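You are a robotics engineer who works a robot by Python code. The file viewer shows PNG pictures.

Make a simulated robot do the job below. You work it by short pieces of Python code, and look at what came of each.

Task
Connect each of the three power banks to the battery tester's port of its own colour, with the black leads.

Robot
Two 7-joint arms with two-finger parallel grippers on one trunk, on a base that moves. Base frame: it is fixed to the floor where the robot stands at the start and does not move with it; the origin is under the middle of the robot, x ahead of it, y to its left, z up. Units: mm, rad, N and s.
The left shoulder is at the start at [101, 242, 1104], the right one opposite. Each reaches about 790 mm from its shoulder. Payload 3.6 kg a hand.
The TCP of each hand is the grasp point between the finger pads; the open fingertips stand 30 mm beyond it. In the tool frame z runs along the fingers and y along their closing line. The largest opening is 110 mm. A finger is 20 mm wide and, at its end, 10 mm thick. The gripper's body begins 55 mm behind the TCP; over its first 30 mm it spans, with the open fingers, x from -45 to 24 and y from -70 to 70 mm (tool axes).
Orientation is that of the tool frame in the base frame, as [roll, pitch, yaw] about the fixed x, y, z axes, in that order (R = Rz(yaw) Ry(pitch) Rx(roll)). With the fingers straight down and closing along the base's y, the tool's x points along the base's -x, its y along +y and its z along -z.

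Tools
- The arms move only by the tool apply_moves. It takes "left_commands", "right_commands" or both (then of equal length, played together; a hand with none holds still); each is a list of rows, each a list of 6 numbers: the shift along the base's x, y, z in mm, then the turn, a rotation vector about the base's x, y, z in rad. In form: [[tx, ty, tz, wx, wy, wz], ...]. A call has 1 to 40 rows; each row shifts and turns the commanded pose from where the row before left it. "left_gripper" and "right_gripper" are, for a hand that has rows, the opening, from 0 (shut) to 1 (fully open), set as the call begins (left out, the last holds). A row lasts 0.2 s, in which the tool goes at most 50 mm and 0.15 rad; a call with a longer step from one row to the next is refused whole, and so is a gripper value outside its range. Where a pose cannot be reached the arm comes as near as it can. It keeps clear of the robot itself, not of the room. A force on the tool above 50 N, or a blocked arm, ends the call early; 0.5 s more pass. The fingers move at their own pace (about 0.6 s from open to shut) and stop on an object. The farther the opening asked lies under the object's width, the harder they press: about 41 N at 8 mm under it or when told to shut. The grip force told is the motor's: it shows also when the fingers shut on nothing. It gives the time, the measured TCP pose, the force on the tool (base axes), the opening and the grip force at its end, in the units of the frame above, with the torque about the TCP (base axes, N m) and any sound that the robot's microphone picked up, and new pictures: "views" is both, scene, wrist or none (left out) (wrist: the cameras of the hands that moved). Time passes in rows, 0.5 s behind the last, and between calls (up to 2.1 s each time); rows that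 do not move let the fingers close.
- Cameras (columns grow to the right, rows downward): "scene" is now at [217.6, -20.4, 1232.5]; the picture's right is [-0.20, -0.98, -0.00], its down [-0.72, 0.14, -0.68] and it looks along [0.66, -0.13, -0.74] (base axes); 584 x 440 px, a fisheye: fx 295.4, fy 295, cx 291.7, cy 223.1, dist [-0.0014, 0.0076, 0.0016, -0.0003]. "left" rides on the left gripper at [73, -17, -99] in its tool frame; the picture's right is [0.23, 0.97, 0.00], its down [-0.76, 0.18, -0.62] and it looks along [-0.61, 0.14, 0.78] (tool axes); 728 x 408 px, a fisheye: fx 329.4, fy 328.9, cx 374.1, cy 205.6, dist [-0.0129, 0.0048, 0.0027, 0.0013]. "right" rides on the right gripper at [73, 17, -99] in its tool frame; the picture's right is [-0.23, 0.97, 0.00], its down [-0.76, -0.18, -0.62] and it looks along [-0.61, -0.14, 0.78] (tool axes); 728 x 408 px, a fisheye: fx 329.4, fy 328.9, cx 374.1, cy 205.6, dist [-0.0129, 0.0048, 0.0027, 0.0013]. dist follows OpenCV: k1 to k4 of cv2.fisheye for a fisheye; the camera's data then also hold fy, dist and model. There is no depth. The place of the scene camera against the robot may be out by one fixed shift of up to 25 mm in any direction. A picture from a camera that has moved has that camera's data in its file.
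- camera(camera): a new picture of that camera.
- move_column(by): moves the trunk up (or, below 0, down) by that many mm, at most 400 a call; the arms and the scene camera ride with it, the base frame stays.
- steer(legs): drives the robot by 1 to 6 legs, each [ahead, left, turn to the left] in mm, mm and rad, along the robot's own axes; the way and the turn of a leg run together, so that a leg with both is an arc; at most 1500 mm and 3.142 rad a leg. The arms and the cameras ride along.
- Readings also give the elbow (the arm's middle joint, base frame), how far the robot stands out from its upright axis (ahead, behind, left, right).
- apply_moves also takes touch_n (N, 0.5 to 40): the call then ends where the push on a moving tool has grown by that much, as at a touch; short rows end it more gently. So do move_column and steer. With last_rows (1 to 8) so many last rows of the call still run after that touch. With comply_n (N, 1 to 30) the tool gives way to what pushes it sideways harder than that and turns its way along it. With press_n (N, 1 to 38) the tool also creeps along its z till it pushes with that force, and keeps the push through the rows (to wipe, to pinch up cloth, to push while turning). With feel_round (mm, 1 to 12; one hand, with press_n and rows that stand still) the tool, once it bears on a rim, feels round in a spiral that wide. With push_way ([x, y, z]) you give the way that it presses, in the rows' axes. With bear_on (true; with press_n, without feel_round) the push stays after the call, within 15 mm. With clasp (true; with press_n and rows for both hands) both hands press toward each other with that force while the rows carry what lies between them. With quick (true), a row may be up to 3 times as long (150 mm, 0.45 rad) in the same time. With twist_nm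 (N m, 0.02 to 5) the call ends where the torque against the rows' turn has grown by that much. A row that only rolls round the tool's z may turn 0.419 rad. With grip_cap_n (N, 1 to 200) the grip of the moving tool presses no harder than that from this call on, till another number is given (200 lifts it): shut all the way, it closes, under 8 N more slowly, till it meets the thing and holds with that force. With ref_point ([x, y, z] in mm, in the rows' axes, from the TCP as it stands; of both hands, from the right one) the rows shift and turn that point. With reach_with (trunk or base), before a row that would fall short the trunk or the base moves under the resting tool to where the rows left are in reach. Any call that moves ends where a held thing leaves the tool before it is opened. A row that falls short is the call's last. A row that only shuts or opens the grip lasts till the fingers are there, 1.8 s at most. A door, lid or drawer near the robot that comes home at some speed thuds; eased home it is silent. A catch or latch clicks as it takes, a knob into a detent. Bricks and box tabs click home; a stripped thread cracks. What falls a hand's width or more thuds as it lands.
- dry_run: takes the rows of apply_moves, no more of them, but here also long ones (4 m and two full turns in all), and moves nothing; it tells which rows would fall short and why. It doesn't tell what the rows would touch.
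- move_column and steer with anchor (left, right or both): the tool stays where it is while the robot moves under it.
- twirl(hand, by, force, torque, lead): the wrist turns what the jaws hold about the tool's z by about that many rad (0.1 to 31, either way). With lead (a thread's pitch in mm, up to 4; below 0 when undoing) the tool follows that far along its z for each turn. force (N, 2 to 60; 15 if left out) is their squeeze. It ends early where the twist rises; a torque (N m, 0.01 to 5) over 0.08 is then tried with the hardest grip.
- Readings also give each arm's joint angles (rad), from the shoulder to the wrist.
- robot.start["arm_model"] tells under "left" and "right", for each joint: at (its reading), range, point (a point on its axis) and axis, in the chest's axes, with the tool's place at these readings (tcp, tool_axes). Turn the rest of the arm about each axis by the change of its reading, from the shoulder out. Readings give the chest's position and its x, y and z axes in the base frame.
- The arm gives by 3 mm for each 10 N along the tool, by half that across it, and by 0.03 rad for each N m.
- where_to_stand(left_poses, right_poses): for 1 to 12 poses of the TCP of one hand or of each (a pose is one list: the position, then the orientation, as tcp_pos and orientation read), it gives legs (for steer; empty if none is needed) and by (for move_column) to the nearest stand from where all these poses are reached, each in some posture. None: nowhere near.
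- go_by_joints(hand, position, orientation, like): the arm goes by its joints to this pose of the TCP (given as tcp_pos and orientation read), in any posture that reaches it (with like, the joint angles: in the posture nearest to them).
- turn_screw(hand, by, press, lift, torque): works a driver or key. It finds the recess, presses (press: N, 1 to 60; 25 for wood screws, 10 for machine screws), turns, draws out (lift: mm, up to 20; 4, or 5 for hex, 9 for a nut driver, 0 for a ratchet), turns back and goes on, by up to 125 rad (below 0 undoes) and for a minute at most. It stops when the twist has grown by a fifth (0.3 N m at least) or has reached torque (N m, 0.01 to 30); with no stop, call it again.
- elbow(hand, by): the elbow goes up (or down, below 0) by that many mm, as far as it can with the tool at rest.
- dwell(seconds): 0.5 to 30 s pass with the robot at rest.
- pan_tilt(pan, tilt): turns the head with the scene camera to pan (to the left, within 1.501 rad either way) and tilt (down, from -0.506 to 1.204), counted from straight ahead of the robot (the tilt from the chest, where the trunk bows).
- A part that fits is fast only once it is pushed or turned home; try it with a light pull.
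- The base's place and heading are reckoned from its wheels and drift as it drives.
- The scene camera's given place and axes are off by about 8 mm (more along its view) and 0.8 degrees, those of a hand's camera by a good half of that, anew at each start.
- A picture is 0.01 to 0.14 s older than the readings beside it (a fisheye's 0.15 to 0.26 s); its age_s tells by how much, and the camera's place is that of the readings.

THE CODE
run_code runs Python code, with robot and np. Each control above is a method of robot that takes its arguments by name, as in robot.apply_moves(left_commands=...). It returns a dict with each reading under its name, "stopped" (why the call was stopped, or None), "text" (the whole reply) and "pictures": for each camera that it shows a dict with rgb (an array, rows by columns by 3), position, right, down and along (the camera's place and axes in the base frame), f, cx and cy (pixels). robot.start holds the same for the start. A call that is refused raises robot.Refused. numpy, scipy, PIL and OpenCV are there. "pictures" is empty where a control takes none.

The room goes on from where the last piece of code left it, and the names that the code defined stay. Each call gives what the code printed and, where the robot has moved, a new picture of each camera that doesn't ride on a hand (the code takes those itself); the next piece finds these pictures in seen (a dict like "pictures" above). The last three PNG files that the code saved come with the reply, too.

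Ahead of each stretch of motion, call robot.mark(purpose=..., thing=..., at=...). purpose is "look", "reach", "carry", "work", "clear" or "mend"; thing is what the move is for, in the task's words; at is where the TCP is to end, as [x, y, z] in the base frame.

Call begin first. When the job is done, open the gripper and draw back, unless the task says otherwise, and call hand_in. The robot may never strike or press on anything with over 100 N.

Request:
begin()

```text
The code runs in /workdir/runs/start0.
time: 0.0
left_tcp_pos: [411.8, 11.9, 1119.4]
left_orientation: [-3.142, 0.0, 3.14]
left_contact_force: [-0.4, -0.4, 0.2]
left_moment: [-0.03, 0.02, 0.01]
left_width: 110.1
left_gripper_force: 0.2
left_joint angles: [2.525, 0.253, -1.731, 1.712, 2.852, -1.845, 1.969]
left_elbow: [335.9, 292.7, 1305.7]
right_tcp_pos: [326.9, -642.6, 1090.9]
right_orientation: [3.14, 0.0, 3.141]
right_contact_force: [0.1, 0.3, 0.4]
right_moment: [0.02, -0.01, -0.01]
right_width: 109.9
right_gripper_force: 0.2
right_joint angles: [2.182, 0.302, 1.309, 1.429, 0.457, 2.185, 0.564]
right_elbow: [366.2, -361.3, 1216.2]
trunk travel left (down, up): [-221.0, 542.0]
robot x, y, heading: [-0.1, 3.3, -0.004]
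stands out: [468.0, 274.0, 349.0, 712.0]
chest position: [82.5, 0.1, 1107.6]
chest axes: [[0.9737, 0.0, -0.2277], [0.0, 1.0, 0.0002], [0.2277, -0.0002, 0.9737]]
head pan, tilt: [-0.197, 0.826]
at 0 s; pictures: scene
```

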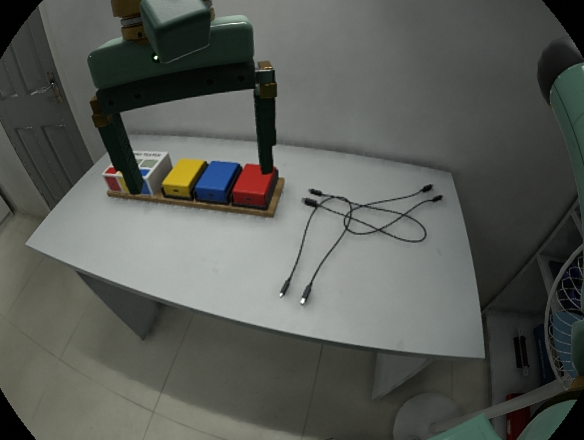

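```python
from PIL import Image
import cv2
print(robot.start.keys())
for k,v in robot.start.items():
    if k not in('pictures',): print(k, v)
def sv(p,name,scale=2,crop=None):
    im=Image.fromarray(p['rgb'] if isinstance(p,dict) else p)
    if crop: im=im.crop(crop)
    im=im.resize((int(im.width*scale),int(im.height*scale)),Image.LANCZOS)
    im.save(name)
P={}
for c in ['scene','left','right']:
    r=robot.camera(camera=c)
    P[c]=r['pictures'][c]
    print({k:v for k,v in P[c].items() if k!='rgb'})
    sv(P[c],c+'.png',2)
```

```text
dict_keys(['stopped', 'text', 'time', 'left_tcp_pos', 'left_orientation', 'left_contact_force', 'left_moment', 'left_width', 'left_gripper_force', 'left_joint angles', 'left_elbow', 'right_tcp_pos', 'right_orientation', 'right_contact_force', 'right_moment', 'right_width', 'right_gripper_force', 'right_joint angles', 'right_elbow', 'trunk travel left (down, up)', 'robot x, y, heading', 'stands out', 'chest position', 'chest axes', 'head pan, tilt', 'pictures', 'arm_model'])
stopped None
text time: 0.0
left_tcp_pos: [411.8, 11.9, 1119.4]
left_orientation: [-3.142, 0.0, 3.14]
left_contact_force: [-0.4, -0.4, 0.2]
left_moment: [-0.03, 0.02, 0.01]
left_width: 110.1
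left_gripper_force: 0.2
left_joint angles: [2.525, 0.253, -1.731, 1.712, 2.852, -1.845, 1.969]
left_elbow: [335.9, 292.7, 1305.7]
right_tcp_pos: [326.9, -642.6, 1090.9]
right_orientation: [3.14, 0.0, 3.141]
right_contact_force: [0.1, 0.3, 0.4]
right_moment: [0.02, -0.01, -0.01]
right_width: 109.9
right_gripper_force: 0.2
right_joint angles: [2.182, 0.302, 1.309, 1.429, 0.457, 2.185, 0.564]
right_elbow: [366.2, -361.3, 1216.2]
trunk travel left (down, up): [-221.0, 542.0]
robot x, y, heading: [-0.1, 3.3, -0.004]
stands out: [468.0, 274.0, 349.0, 712.0]
chest position: [82.5, 0.1, 1107.6]
chest axes: [[0.9737, 0.0, -0.2277], [0.0, 1.0, 0.0002], [0.2277, -0.0002, 0.9737]]
head pan, tilt: [-0.197, 0.826]
time 0.0
left_tcp_pos [411.8, 11.9, 1119.4]
left_orientation [-3.142, 0.0, 3.14]
left_contact_force [-0.4, -0.4, 0.2]
left_moment [-0.03, 0.02, 0.01]
left_width 110.1
left_gripper_force 0.2
left_joint angles [2.525, 0.253, -1.731, 1.712, 2.852, -1.845, 1.969]
left_elbow [335.9, 292.7, 1305.7]
right_tcp_pos [326.9, -642.6, 1090.9]
right_orientation [3.14, 0.0, 3.141]
right_contact_force [0.1, 0.3, 0.4]
right_moment [0.02, -0.01, -0.01]
right_width 109.9
right_gripper_force 0.2
right_joint angles [2.182, 0.302, 1.309, 1.429, 0.457, 2.185, 0.564]
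right_elbow [366.2, -361.3, 1216.2]
trunk travel left (down, up) [-221.0, 542.0]
robot x, y, heading [-0.1, 3.3, -0.004]
stands out [468.0, 274.0, 349.0, 712.0]
chest position [82.5, 0.1, 1107.6]
chest axes [[0.9737, 0.0, -0.2277], [0.0, 1.0, 0.0002], [0.2277, -0.0002, 0.9737]]
head pan, tilt [-0.197, 0.826]
arm_model {'left': {'at': [2.52497, 0.25255, -1.73119, 1.71287, 2.85187, -1.84481, 1.96873], 'range': [[-1.15192, 2.96706], [-0.40143, 2.56563], [-2.56563, 2.56563], [0.03491, 2.51327], [-2.86234, 2.86234], [-2.86234, 2.86234], [-3.00197, 3.00197]], 'point': [[19.3, 173.9, 0.1], [19.3, 241.9, 0.1], [71.7, 265.3, 74.1], [201.8, 292.0, 249.9], [236.7, 204.8, 272.8], [274.1, 12.6, 272.0], [286.6, 12.6, 218.5]], 'axis': [[0.0, -1.0, 0.0002], [-0.8162, 0.0001, 0.5778], [-0.5595, -0.25, -0.7902], [0.7827, 0.1545, -0.603], [-0.1909, 0.9816, 0.0037], [-0.8915, 0.335, 0.3049], [-0.228, 0.0, 0.9737]], 'slides': [False, False, False, False, False, False, False], 'tcp': [317.4, 12.6, 87.0], 'tool_axes': [[-0.9737, -0.0007, -0.228], [-0.0007, 1.0, -0.0002], [0.228, 0.0, -0.9737]]}, 'right': {'at': [2.18184, 0.30212, 1.30935, 1.42908, 0.4578, 2.18428, 0.56322], 'range': [[-1.15192, 2.96706], [-0.40143, 2.56563], [-2.56563, 2.56563], [0.03491, 2.51327], [-2.86234, 2.86234], [-2.86234, 2.86234], [-3.00197, 3.00197]], 'point': [[19.3, -173.5, 0.2], [19.3, -241.5, 0.2], [92.4, -269.3, 51.5], [251.9, -361.2, 172.6], [251.2, -454.0, 199.6], [198.5, -641.1, 223.9], [211.0, -641.1, 170.3]], 'axis': [[0.0, -1.0, 0.0002], [0.5742, -0.0002, -0.8187], [0.7816, -0.2975, 0.5483], [0.4918, -0.2469, -0.835], [-0.2696, -0.955, 0.1236], [0.564, -0.7323, -0.3815], [0.2278, -0.0003, -0.9737]], 'slides': [False, False, False, False, False, False, False], 'tcp': [241.7, -641.1, 38.9], 'tool_axes': [[-0.9737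, 0.0, -0.2278], [0.0, 1.0, -0.0003], [0.2278, -0.0003, -0.9737]]}}
{'position': array([ 217.6,  -20.4, 1232.5]), 'right': array([-1.951e-01, -9.808e-01, -1.000e-04]), 'down': array([-0.7216,  0.1436, -0.6773]), 'along': array([ 0.6643, -0.1321, -0.7357]), 'f': 295.4, 'cx': 291.7, 'cy': 223.1, 'fy': 295.0, 'dist': array([-0.0014,  0.0076,  0.0016, -0.0003]), 'model': 'fisheye', 'age_s': 0.18}
{'position': array([ 339.5,   -3.4, 1221. ]), 'right': array([-2.283e-01,  9.736e-01,  5.000e-04]), 'down': array([0.7624, 0.1784, 0.6221]), 'along': array([ 0.6056,  0.1424, -0.7829]), 'f': 329.4, 'cx': 374.1, 'cy': 205.6, 'fy': 328.9, 'dist': array([-0.0129,  0.0048,  0.0027,  0.0013]), 'model': 'fisheye', 'age_s': 0.169}
{'position': array([ 254.6, -624.1, 1188.8]), 'right': array([2.282e-01, 9.737e-01, 7.000e-04]), 'down': array([ 0.7614, -0.1789,  0.623 ]), 'along': array([ 0.6067, -0.1417, -0.7822]), 'f': 329.4, 'cx': 374.1, 'cy': 205.6, 'fy': 328.9, 'dist': array([-0.0129,  0.0048,  0.0027,  0.0013]), 'model': 'fisheye', 'age_s': 0.183}
at 0 s; pictures: scene.png, left.png, right.png
```

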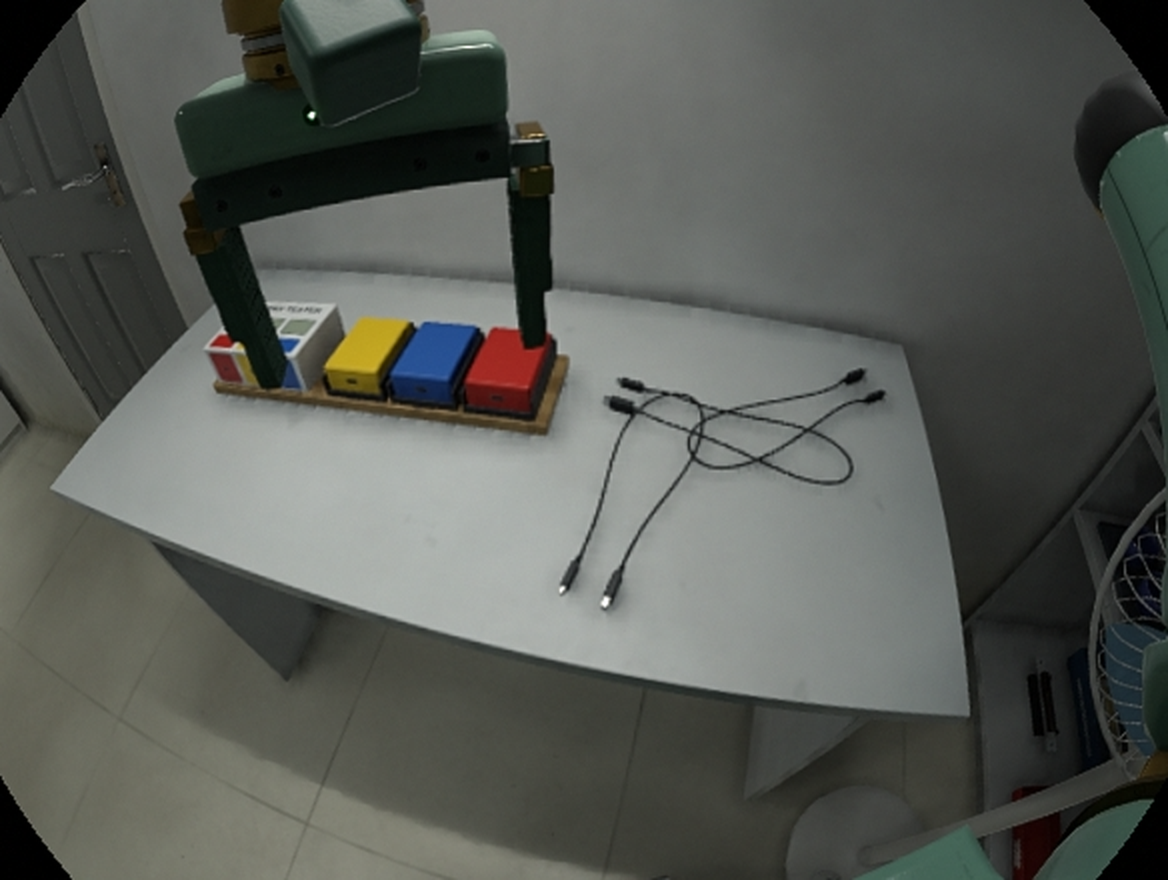

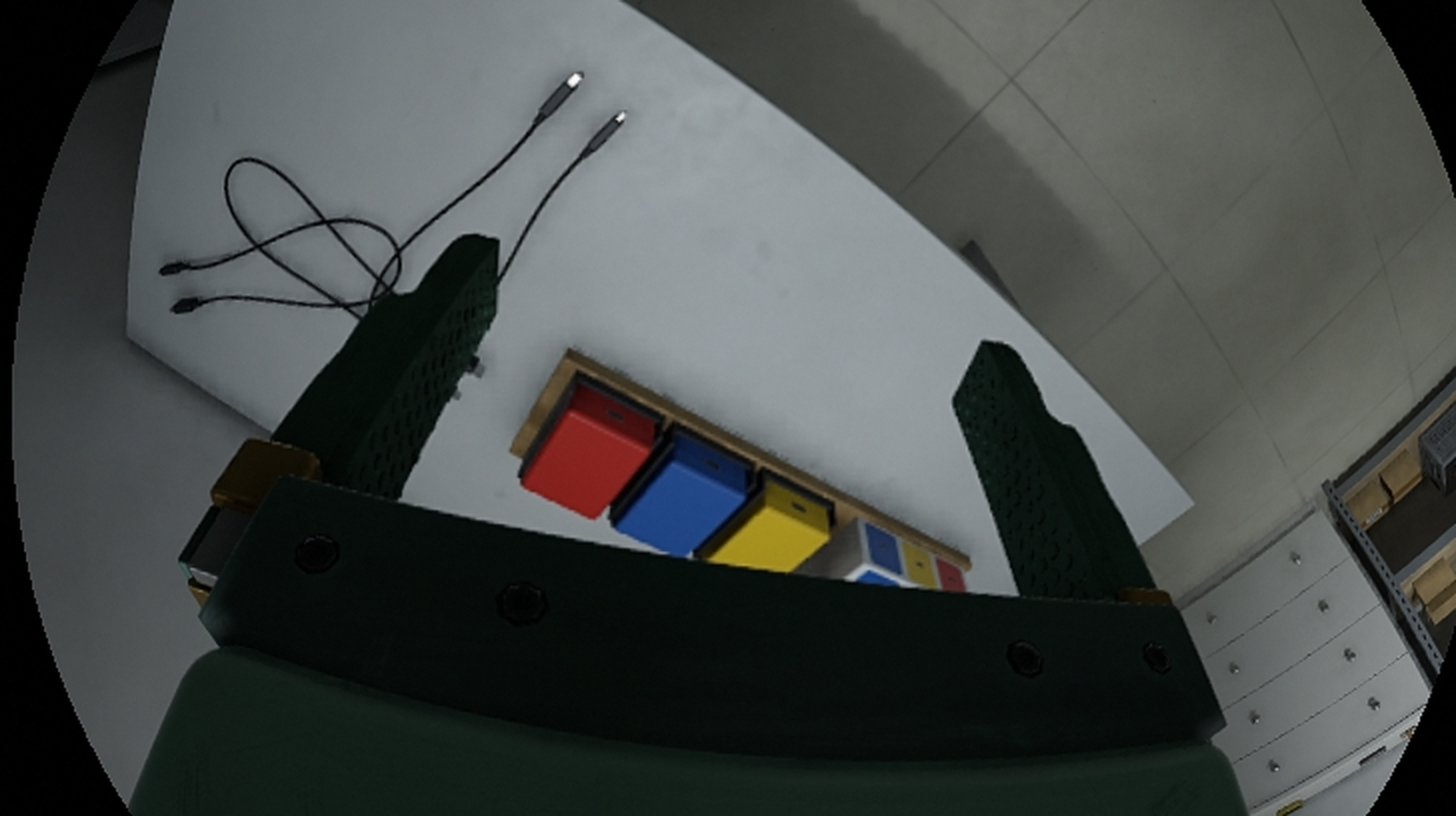

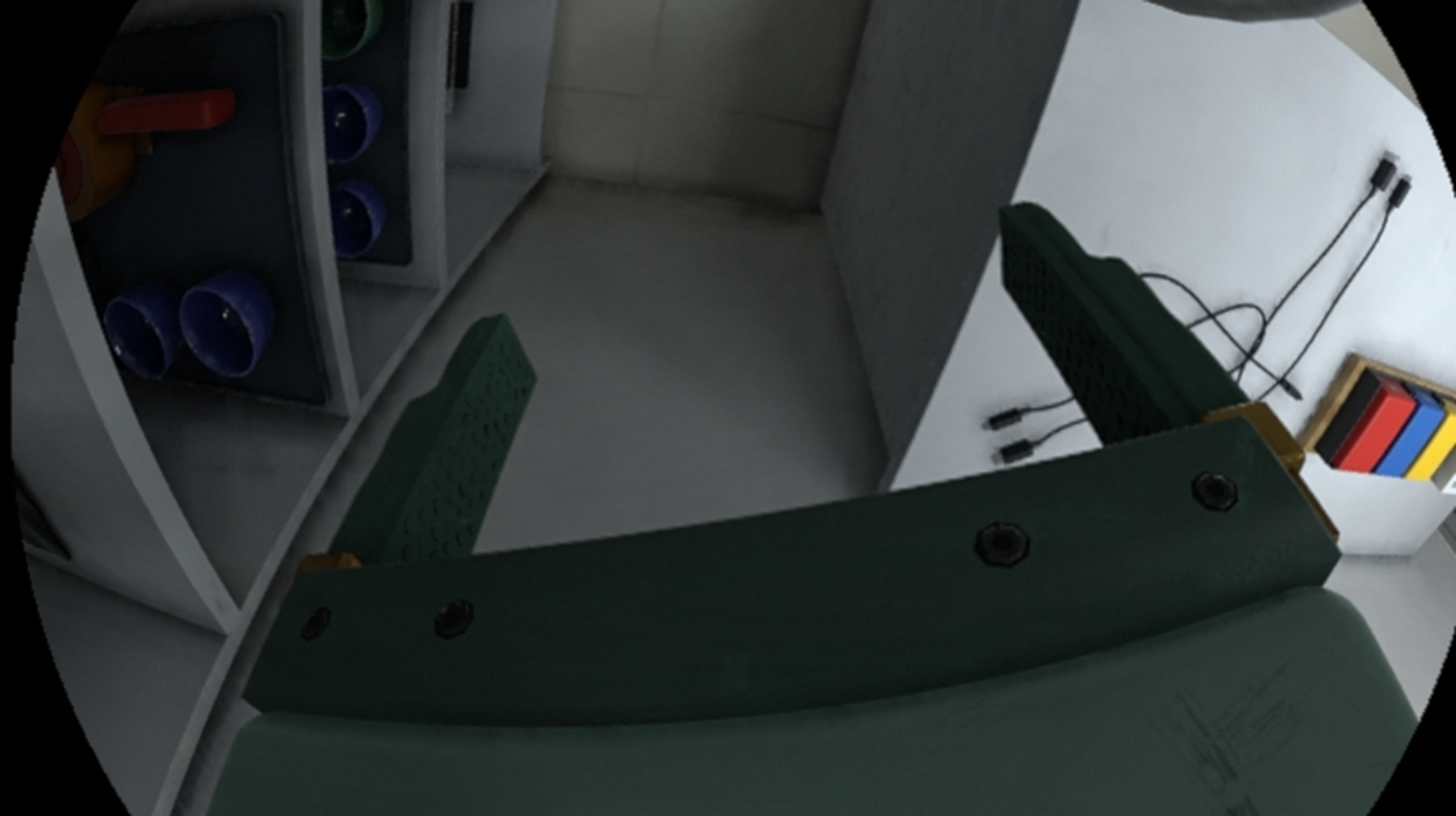

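```python
from scipy.spatial.transform import Rotation as Rot
def camR(p):
    M=np.stack([p['right'],p['down'],p['along']],1)
    U,S,Vt=np.linalg.svd(M); return U@Vt
def ray(p,uv):
    x=(uv[0]-p['cx'])/p['f']; y=(uv[1]-p['cy'])/p['fy']
    rd=np.hypot(x,y); k=p['dist']; th=rd
    for _ in range(20):
        th=rd/(1+k[0]*th**2+k[1]*th**4+k[2]*th**6+k[3]*th**8)
    d=np.array([np.sin(th)*x/max(rd,1e-9),np.sin(th)*y/max(rd,1e-9),np.cos(th)])
    return camR(p)@d
def proj(p,X):
    X=np.asarray(X,float)
    c=(X-p['position'])@camR(p)
    r=np.hypot(c[...,0],c[...,1]); th=np.arctan2(r,c[...,2]); k=p['dist']
    rd=th*(1+k[0]*th**2+k[1]*th**4+k[2]*th**6+k[3]*th**8)
    r=np.maximum(r,1e-9)
    return np.stack([p['cx']+p['f']*rd*c[...,0]/r,p['cy']+p['fy']*rd*c[...,1]/r],-1)
def onz(p,uv,z):
    d=ray(p,uv); return p['position']+d*(z-p['position'][2])/d[2]
def tri(obs):
    A=np.zeros((3,3));b=np.zeros(3)
    for p,uv in obs:
        d=ray(p,uv);M=np.eye(3)-np.outer(d,d);A+=M;b+=M@p['position']
    X=np.linalg.solve(A,b)
    return X,[np.round(proj(p,X)-uv,1) for p,uv in obs]
def snap(c,n=6):
    ps=[robot.camera(camera=c)['pictures'][c] for _ in range(n)]
    p=dict(ps[-1]); p['rgb']=np.mean([q['rgb'].astype(float) for q in ps],0).round().astype(np.uint8)
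    return p
def ortho(p,z,xr,yr,res=1.0,gain=1):
    xs=np.arange(xr[1],xr[0],-res); ys=np.arange(yr[1],yr[0],-res)
    X,Y=np.meshgrid(xs,ys,indexing='ij')
    uv=proj(p,np.stack([X,Y,np.full_like(X,z)],-1)).astype(np.float32)
    im=cv2.remap(p['rgb'],uv[...,0],uv[...,1],cv2.INTER_CUBIC)
    return np.clip(im*float(gain),0,255).astype(np.uint8)
np.set_printoptions(precision=3,suppress=True)
S0=snap('scene');L0=snap('left');R0=snap('right')
print(np.abs(S0['rgb'].astype(float)-P['scene']['rgb']).mean())
h=lambda u,v:np.array([u/2-0.25,v/2-0.25])
for n,s,l in [('tip1',(563,591),(622,115)),('tip2',(605,605),(578,76)),('trayFR',(547,432),(569,349)),('tableFL',(51,488),(1194,503)),('tableBR',(903,345),(127,336)),('plugb1',(855,377),(187,305)),('plugb2',(877,397),(173,268)),('redport',(494,401),(616,414)),('blueport',(421,390),(712,465)),('yelport',(351,381),(799,508))]:
    print(n,*tri([(S0,h(*s)),(L0,h(*l))]))
sv(S0,'a.png',6,(270,165,460,315)); sv(S0,'b.png',7,(95,140,295,225)); sv(L0,'c.png',5,(70,20,330,210))
```

```text
0.6815963574097136
tip1 [437.861 -52.323 829.862] [array([ 2.9, -1.5]), array([ 4.2, -0.4])]
tip2 [415.978 -80.619 837.652] [array([ 3.1, -1.7]), array([ 4.6, -0.7])]
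trayFR [618.823 -68.364 820.654] [array([ 2.5, -1.6]), array([ 3.7, -0.9])]
tableFL [682.234 599.08  792.285] [array([-1.2, -0.8]), array([-1.1, -1.2])]
tableBR [ 657.966 -505.97   854.065] [array([ 1.6, -3.2]), array([ 3.3, -3.2])]
plugb1 [ 609.981 -401.636  855.879] [array([ 2. , -3.4]), array([ 3.9, -3.2])]
plugb2 [ 580.575 -415.752  850.351] [array([ 2. , -3.2]), array([ 3.8, -2.9])]
redport [656.444 -23.367 837.937] [array([ 3.4, -2.2]), array([ 5.1, -1.3])]
blueport [723.747  59.3   805.878] [array([ 2. , -0.7]), array([ 2.8, -0.1])]
yelport [769.81  149.631 796.645] [array([ 1.3, -0.2]), array([1.7, 0.3])]
at 0 s; pictures: a.png, b.png, c.png
```

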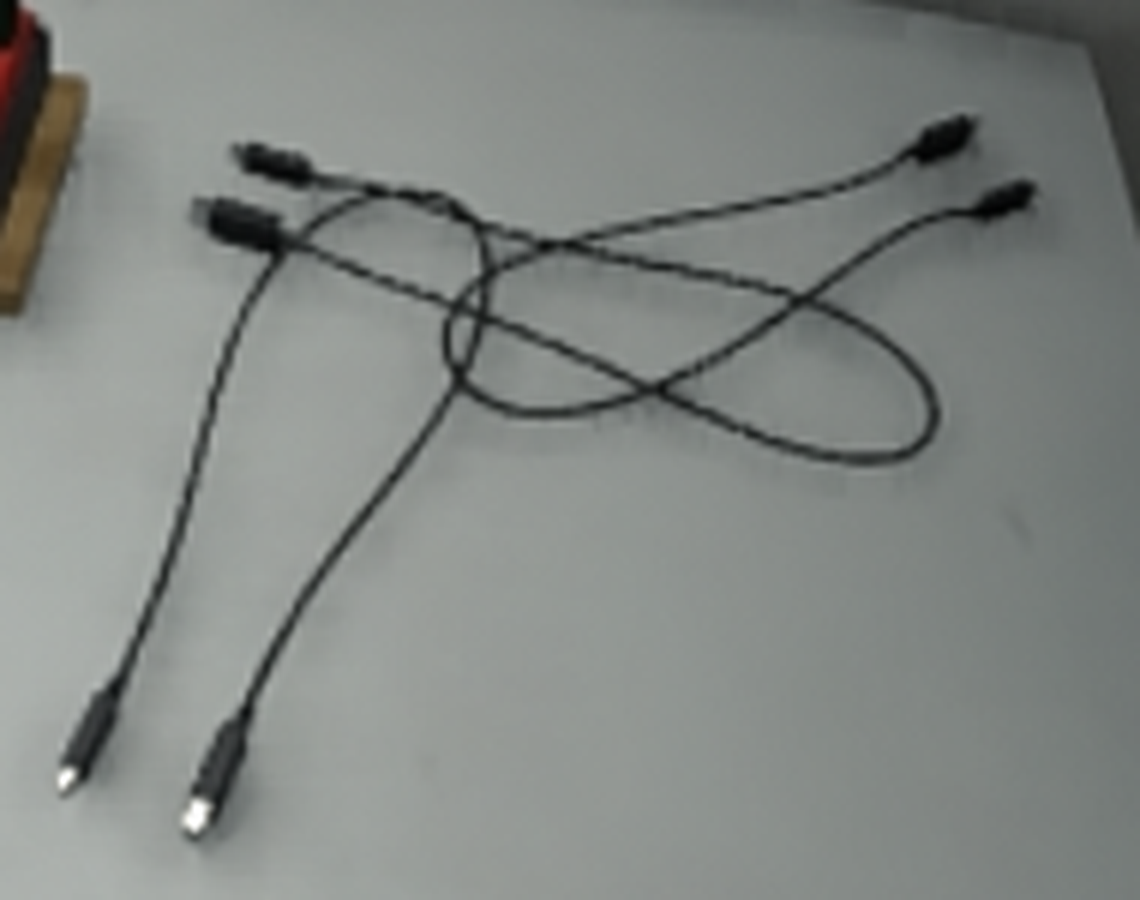

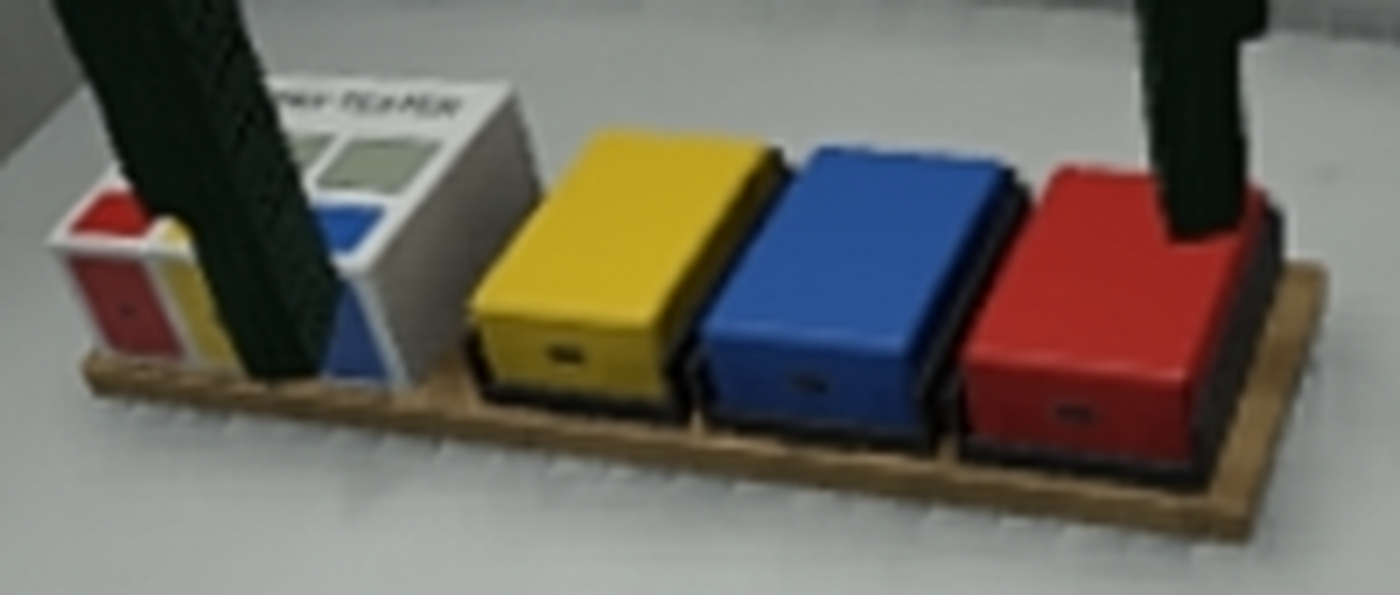

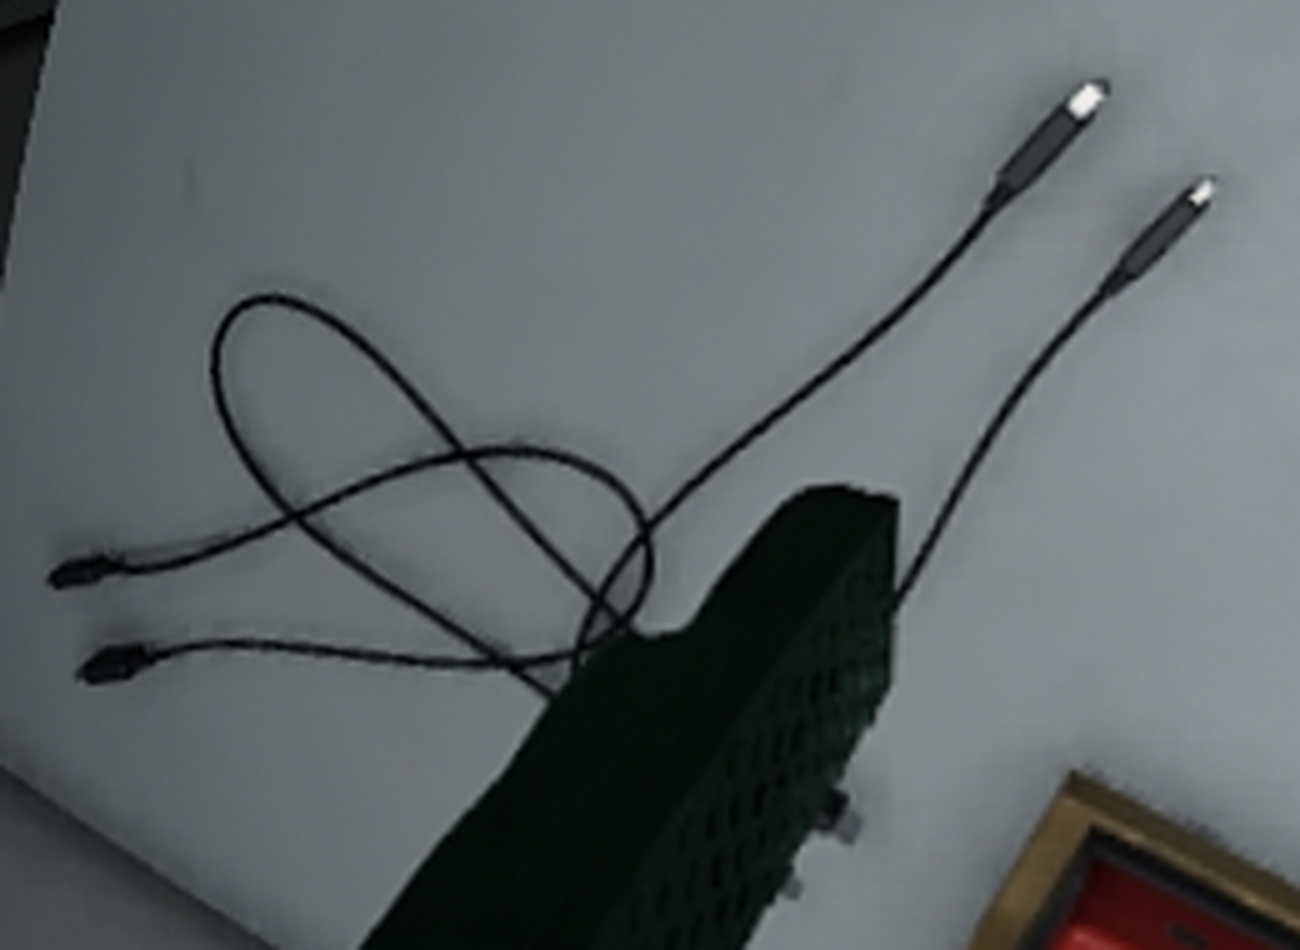

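```python
for n,s,l,r_ in [('tip1',(563,591),(622,115),(1407,174)),('tip2',(605,605),(578,76),(1391,156)),('trayFR',(547,432),(569,349),(1351,354)),('plugb1',(855,377),(187,305),(1016,451)),('plugb2',(877,397),(173,268),(1005,418))]:
    print(n,*tri([(R0,h(*r_)),(L0,h(*l))]), *tri([(R0,h(*r_)),(S0,h(*s))]))
sv(ortho(S0,810,(300,950),(-650,620)),'a.png',1.2)
sv(ortho(L0,810,(300,950),(-650,620),gain=1.4),'b.png',1.2)
sv(R0,'c.png',5,(480,60,728,250))
```

```text
tip1 [443.604 -62.159 786.689] [array([-0.2,  3.5]), array([ 1.6, -4.6])] [449.787 -50.854 782.822] [array([1.1, 5.6]), array([1.4, 6. ])]
tip2 [423.042 -95.807 787.928] [array([-0.2,  2.6]), array([ 1.1, -3.2])] [430.842 -83.082 782.296] [array([1. , 5.3]), array([1.3, 5.5])]
trayFR [639.323 -78.662 787.492] [array([0.1, 2.3]), array([ 0.9, -2.8])] [647.214 -66.842 780.182] [array([0.5, 2.5]), array([0.4, 2.5])]
plugb1 [ 661.305 -481.482  793.078] [array([0.1, 2.1]), array([ 0.6, -1.8])] [ 683.847 -472.839  769.764] [array([0.3, 1.5]), array([0.1, 1.1])]
plugb2 [ 622.589 -492.257  791.046] [array([0.1, 2.2]), array([ 0.6, -1.8])] [ 642.895 -484.412  768.896] [array([0.4, 2. ]), array([0.2, 1.4])]
at 0 s; pictures: a.png, b.png, c.png
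```

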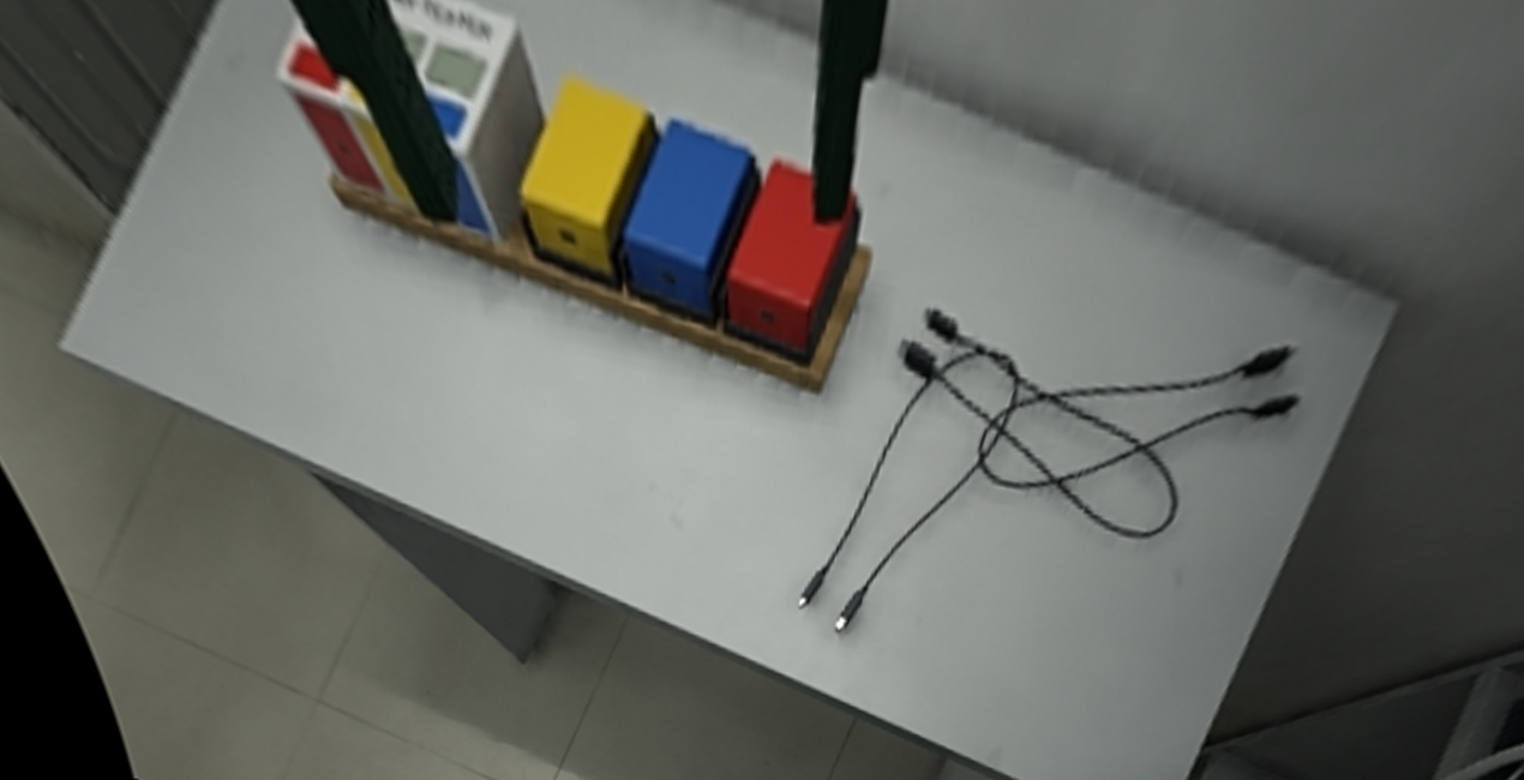

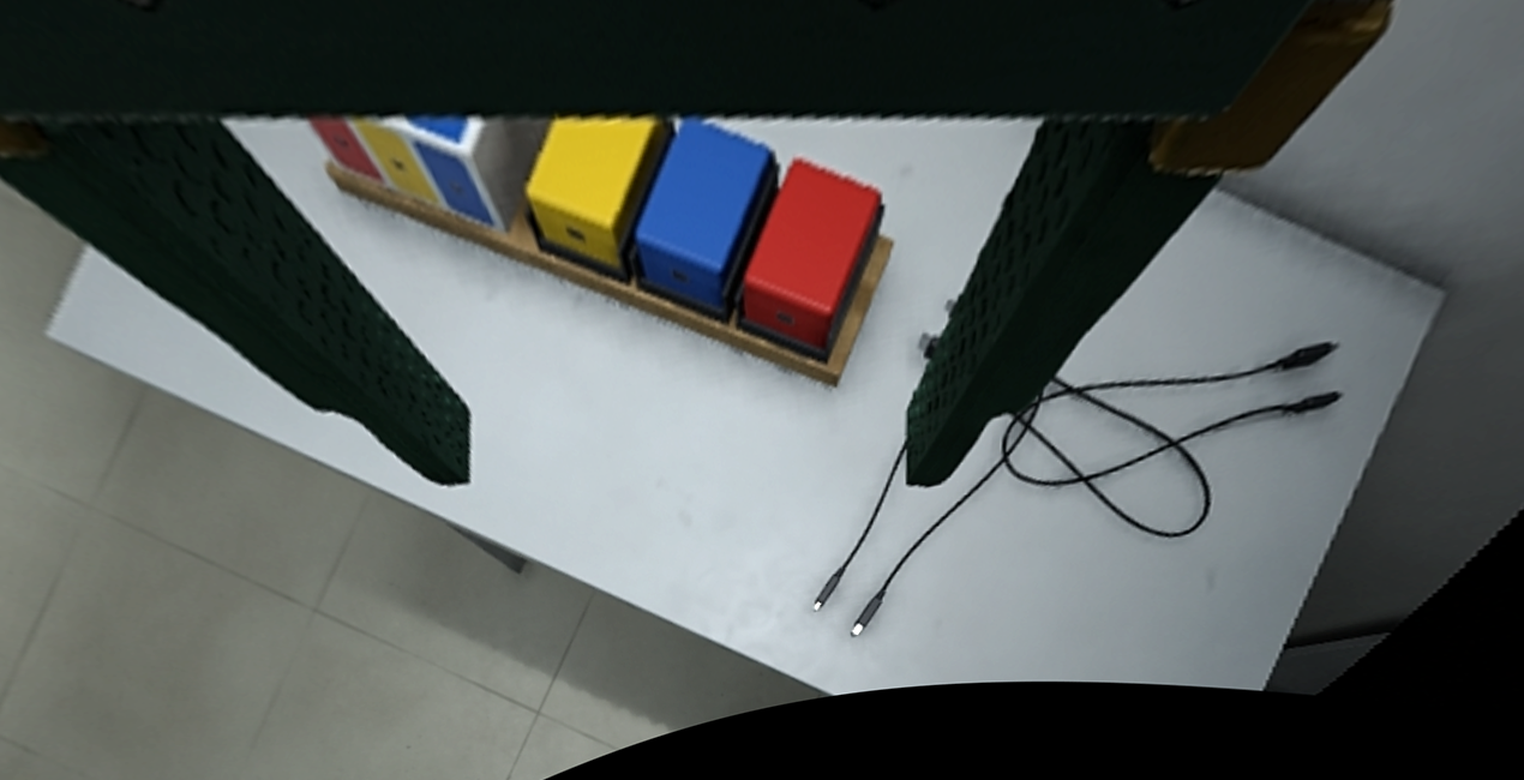

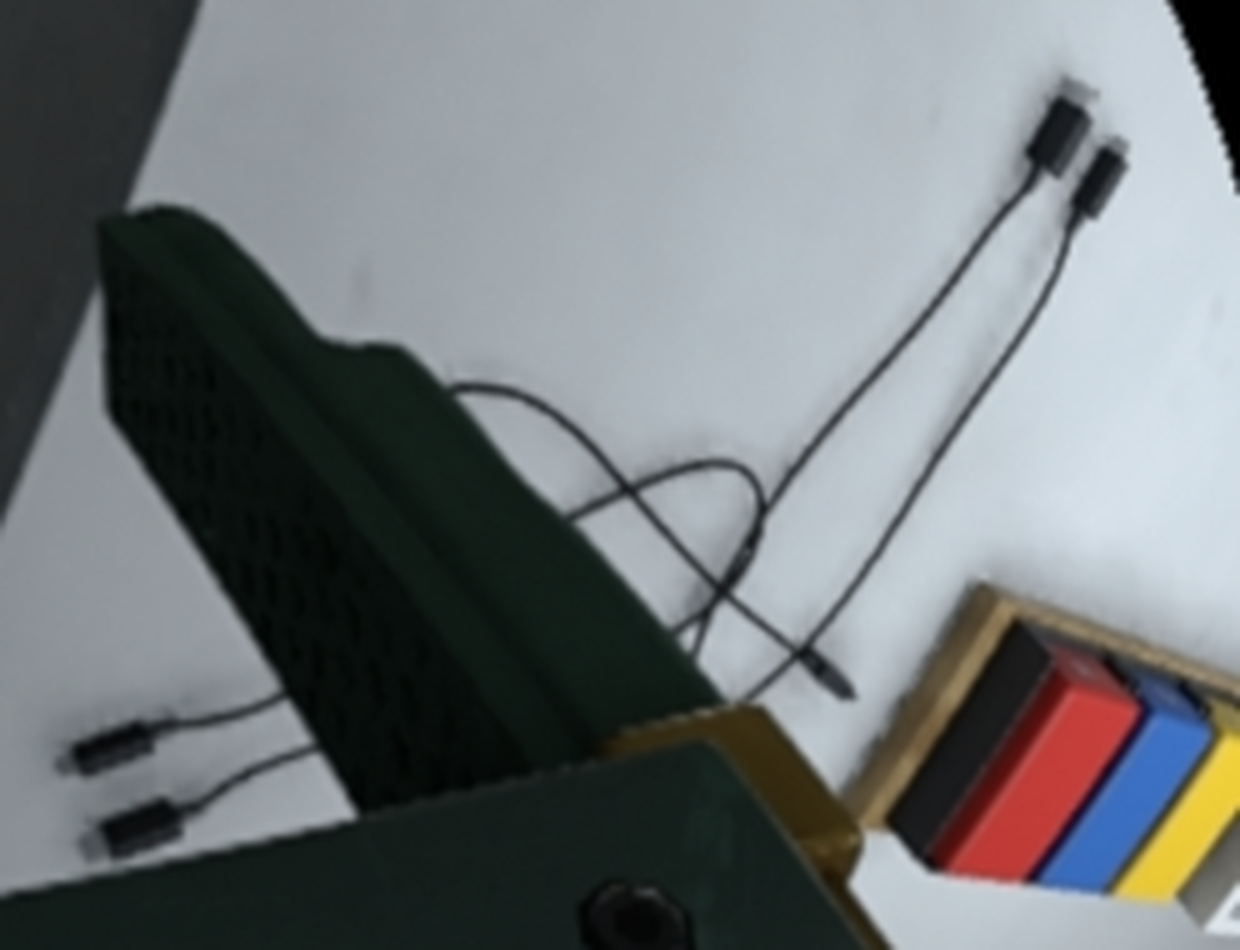

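```python
print('fan base',onz(S0,h(868,856),30), 'rim',onz(S0,h(785,850),10),onz(S0,h(860,787),10))
print('left leg foot',onz(S0,h(288,680),0),'right leg foot',onz(S0,h(748,797),0))
for n,uv in [('FL',(51,488)),('FR',(969,715)),('BR',(903,345))]: print(n,onz(S0,h(*uv),780))
for n,uv in [('FL',(1194,503)),('F',(625,2)),('BR',(127,336)),('trayFR',(569,349)),('trayFL',(968,557))]: print(n,onz(L0,h(*uv),780))
for n,uv in [('red',(616,414)),('blue',(712,465)),('yel',(799,508)),('tb',(884,547)),('ty',(920,565)),('tr',(951,580))]: print(n,onz(L0,h(*uv),820))
for z in (800,900,1000): print('fan rim',z,onz(S0,h(1092,650),z),onz(R0,h(1250,20),z))
sv(S0,'a.png',4,(380,200,584,440))
sv(L0,'b.png',6,(250,165,500,310))
```

```text
fan base [ 108.375 -573.725   30.   ] rim [ 184.883 -417.226   10.   ] [ 256.694 -617.906   10.   ]
left leg foot [743.386 573.294   0.   ] right leg foot [ 318.586 -379.22     0.   ]
FL [691.291 609.276 780.   ]
FR [ 250.806 -367.096  780.   ]
BR [ 730.629 -584.946  780.   ]
FL [695.134 623.545 780.   ]
F [374.114 -75.832 780.   ]
BR [ 733.618 -625.051  780.   ]
trayFR [650.272 -81.046 780.   ]
trayFL [826.336 361.588 780.   ]
red [675.838 -32.096 820.   ]
blue [711.991  52.714 820.   ]
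yel [746.131 138.099 820.   ]
tb [782.288 234.503 820.   ]
ty [802.596 282.548 820.   ]
tr [821.29  327.884 820.   ]
fan rim 800 [ 246.702 -531.417  800.   ] [ 307.758 -293.96   800.   ]
fan rim 900 [ 239.974 -413.262  900.   ] [ 294.086 -378.873  900.   ]
fan rim 1000 [ 233.245 -295.108 1000.   ] [ 280.413 -463.785 1000.   ]
at 0 s; pictures: a.png, b.png
```

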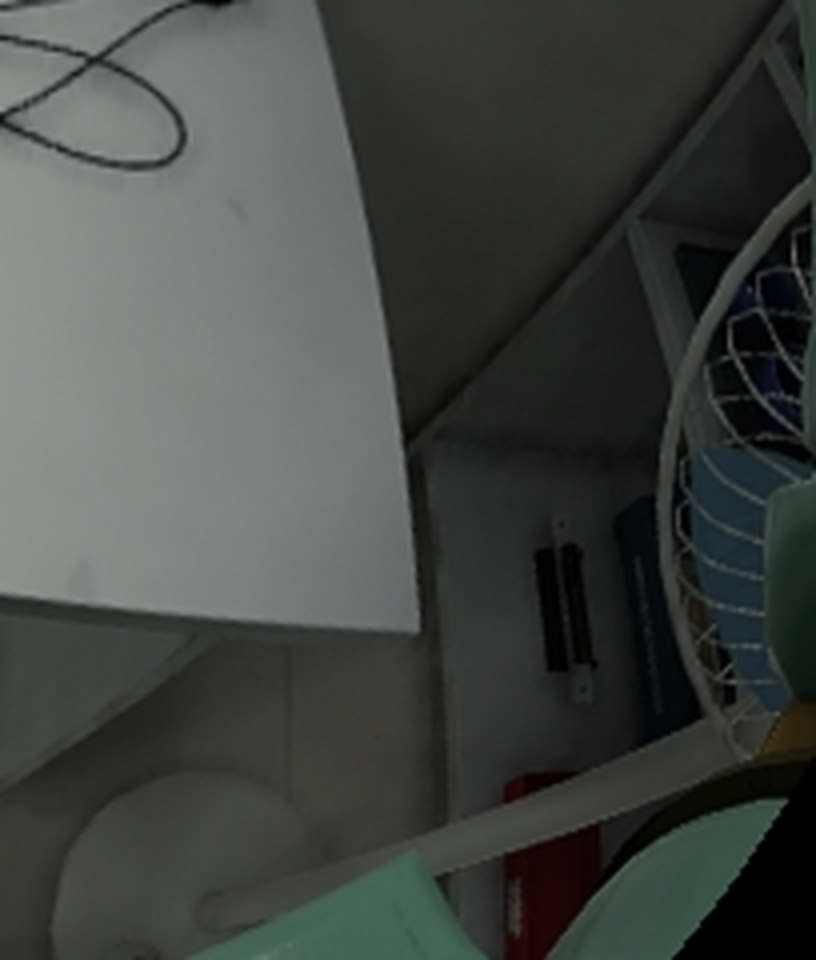

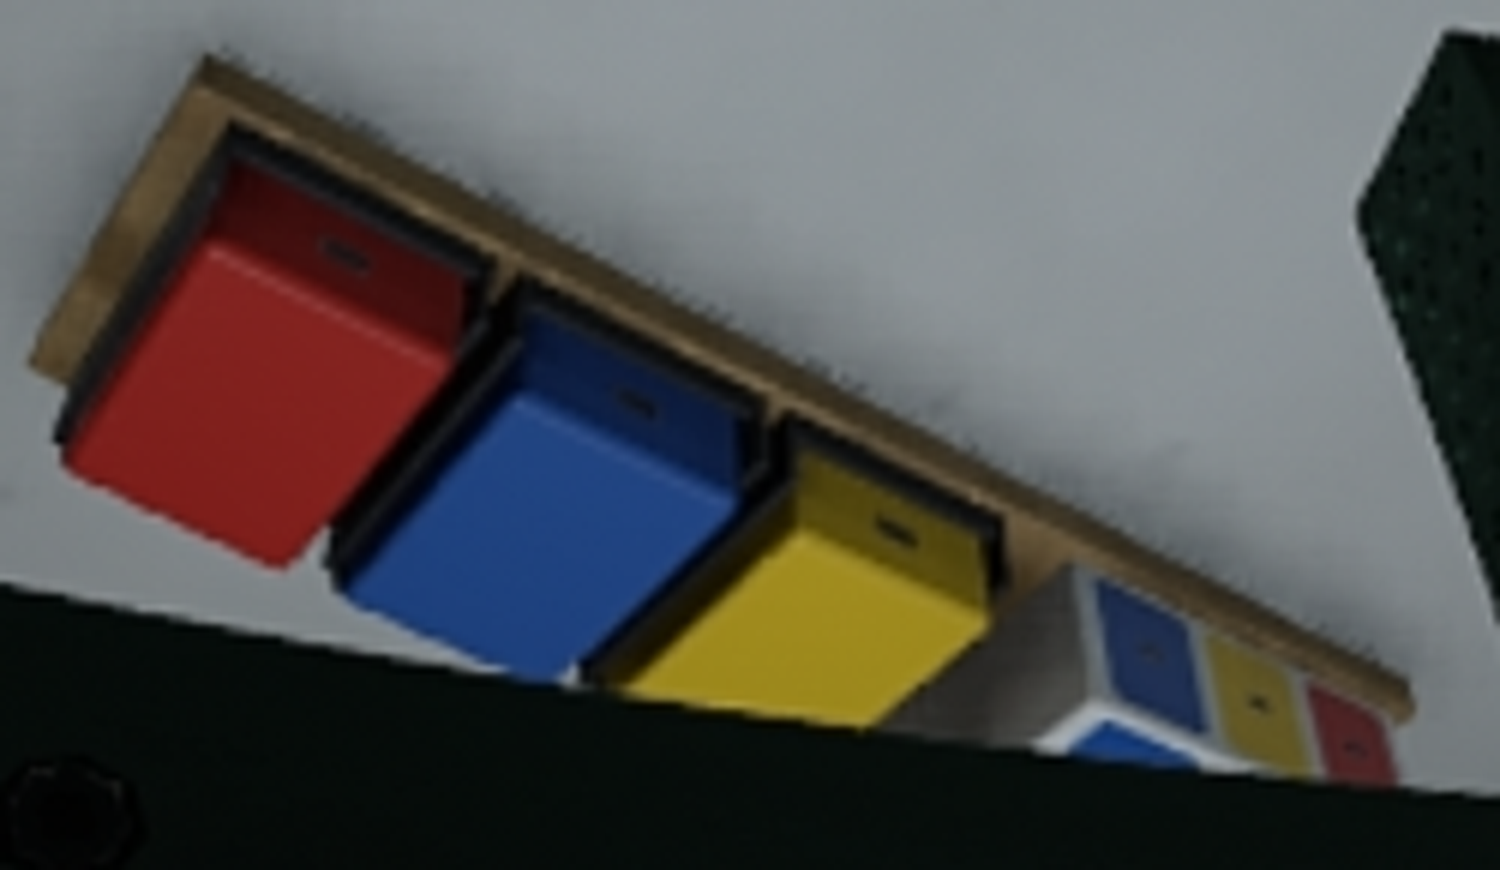

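```python
from scipy.optimize import least_squares
from scipy.spatial.transform import Slerp
from scipy.interpolate import PchipInterpolator
c4=lambda u,v:np.array([380+u/4,200+v/4])
rim=[c4(*q) for q in [(812,182),(750,245),(705,315),(675,400),(663,500),(668,600),(690,680),(735,755)]]
def res(x):
    zc,r,a=x; nrm=np.array([np.cos(a),np.sin(a),0]); c=np.array([108,-574,zc])+nrm*70
    o=[]
    for uv in rim:
        d=ray(S0,uv); s=(c-S0['position'])@nrm/(d@nrm); o.append(np.linalg.norm(S0['position']+s*d-c)-r)
    return o
for a0 in (0.8,1.2,1.6):
    f=least_squares(res,[850,170,a0]);print(f.x,np.round(f.fun,1))
PSI=-0.377
RW=Rot.from_euler('z',PSI).as_matrix()
W=lambda n,t,z:RW@np.array([n,t,z],float)
toW=lambda X:np.asarray(X)@RW
RD=np.diag([-1.,1,-1])
def rz(a):return Rot.from_euler('z',a).as_matrix()
def ry(a):return Rot.from_euler('y',a).as_matrix()
def rx(a):return Rot.from_euler('x',a).as_matrix()
last=dict(robot.start)
def pose(hd,r=None):
    r=r or last
    return np.array(r[hd+'_tcp_pos'],float),Rot.from_euler('xyz',r[hd+'_orientation']).as_matrix()
def plan(start,wps,N=None,v=40,w=0.13):
    ps=np.array([start[0]]+[q[0] for q in wps]); Rs=Rot.from_matrix([start[1]]+[q[1] for q in wps])
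    seg=[max(np.linalg.norm(ps[i+1]-ps[i])/v,(Rs[i+1]*Rs[i].inv()).magnitude()/w,0.3) for i in range(len(wps))]
    s=np.r_[0,np.cumsum(seg)]
    pi=PchipInterpolator(s,ps); sl=Slerp(s,Rs)
    n=N or max(2,int(np.ceil(s[-1]*1.25+1)))
    while True:
        u=np.arange(n)+0.5; ramp=max(1.,min(3.,n/3))
        vel=np.minimum(1,np.minimum(u,n-u)/ramp); q=np.r_[0,np.cumsum(vel)]; q=np.clip(q/q[-1]*s[-1],0,s[-1])
        pp=pi(q); rr=sl(q)
        rows=np.c_[np.diff(pp,axis=0),(rr[1:]*rr[:-1].inv()).as_rotvec()]
        if np.linalg.norm(rows[:,:3],axis=1).max()<49.5 and np.linalg.norm(rows[:,3:],axis=1).max()<0.149: return rows
        n+=1
def rows2(left=None,right=None,**k):
    a={}
    if left: a['left']=plan(pose('left'),left,**k)
    if right: a['right']=plan(pose('right'),right,**k)
    n=max(len(x) for x in a.values())
    k=dict(k);k['N']=n
    for hd,wp in (('left',left),('right',right)):
        if wp: a[hd]=plan(pose(hd),wp,**k)
    return {hd+'_commands':x.tolist() for hd,x in a.items()}
def rep(r,hands=('left','right')):
    global last
    last.update({k:v for k,v in r.items() if k!='pictures'})
    print('t',r.get('time'),'stopped:',r['stopped'])
    for hd in hands:
        if hd+'_tcp_pos' not in r: continue
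        p,R=pose(hd)
        print(hd,'W',toW(p).round(1),'rpy',Rot.from_matrix(RW.T@R@RD.T).as_euler('xyz').round(3),'F',toW(r[hd+'_contact_force']).round(1),'M',toW(r[hd+'_moment']).round(2),'w',r[hd+'_width'],'g',r[hd+'_gripper_force'],'\n   q',r[hd+'_joint angles'],'elb',toW(r[hd+'_elbow']).round(0))
    std=('time','left_','right_','trunk','robot x','stands','chest','head')
    for ln in r['text'].split('\n'):
        if not ln.startswith(std): print('  >',ln)
    return r
def go(left=None,right=None,lg=None,rg=None,v=40,w=0.13,N=None,**kw):
    a=rows2(left,right,v=v,w=w,N=N)
    if lg is not None:a['left_gripper']=lg/110
    if rg is not None:a['right_gripper']=rg/110
    return rep(robot.apply_moves(**a,**kw),[hd for hd,x in (('left',left),('right',right)) if x])
def dry(left=None,right=None,**k):
    a=rows2(left,right,**k); print(len(list(a.values())[0]),'rows:',robot.dry_run(**a)['text'])
A=np.array
Lw=[(A([370,200,1010.]),RD)]
Rw=[(A([420,-480,1095.]),RD),(A([430,-240,1010.]),RD)]
dry(Lw,Rw)
print(robot.camera(camera='scene')['text'])
```

```text
[1042.561  241.802    2.046] [-3.6  1.   2.9  1.9 -0.8 -0.6  0.4 -1.2]
[1042.56   241.802    2.046] [-3.6  1.   2.9  1.9 -0.8 -0.6  0.4 -1.2]
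[875.806 149.879   1.31 ] [ 62.5  51.2  39.5  22.8  -0.4 -24.  -45.3 -67.7]
15 rows: right hand would fall short: row 12, 13, 14, 15 (row 12: joint 1, 2, 3 at its end (1 is at the shoulder); short by 19.0 mm and 0.0 rad; another posture of the arm reaches the last pose; with reach_with the robot looks for a place from which the rows are in reach)
taken
at 0 s; pictures: scene
```

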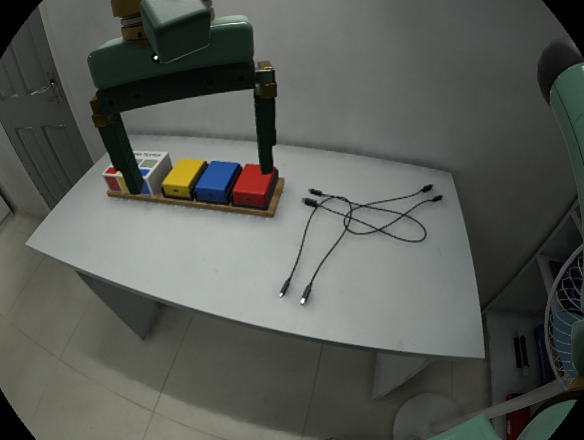

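```python
robot.mark(purpose='look',thing='room beside the right arm',at=[326.9,-642.6,1090.9])
r=rep(robot.pan_tilt(pan=-1.25,tilt=0.55))
S1=snap('scene',3); print({k:v for k,v in S1.items() if k!='rgb'})
sv(np.clip(S1['rgb']*1.5,0,255).astype(np.uint8),'a.png',2.5)
```

```text
t 1.7 stopped: None
left W [ 378.8  162.4 1119.6] rpy [0.    0.001 0.375] F [ 0.5 -0.2 -0.4] M [ 0.01  0.03 -0.04] w 110.1 g 0.0 
   q [2.525, 0.251, -1.731, 1.71, 2.854, -1.847, 1.969] elb [ 205.  394. 1307.]
right W [ 541.  -477.3 1090.7] rpy [0.002 0.002 0.376] F [ 0.5 -0.1 -0.3] M [ 0.01  0.04 -0.02] w 109.9 g 0.2 
   q [2.182, 0.304, 1.309, 1.428, 0.457, 2.185, 0.564] elb [ 476. -201. 1218.]
{'position': array([ 154.1, -114.2, 1263.7]), 'right': array([-0.949, -0.315,  0.001]), 'down': array([-0.165,  0.495, -0.853]), 'along': array([ 0.269, -0.809, -0.522]), 'f': 295.4, 'cx': 291.7, 'cy': 223.1, 'fy': 295.0, 'dist': array([-0.001,  0.008,  0.002, -0.   ]), 'model': 'fisheye', 'age_s': 0.174}
at 2 s; pictures: scene, a.png
```

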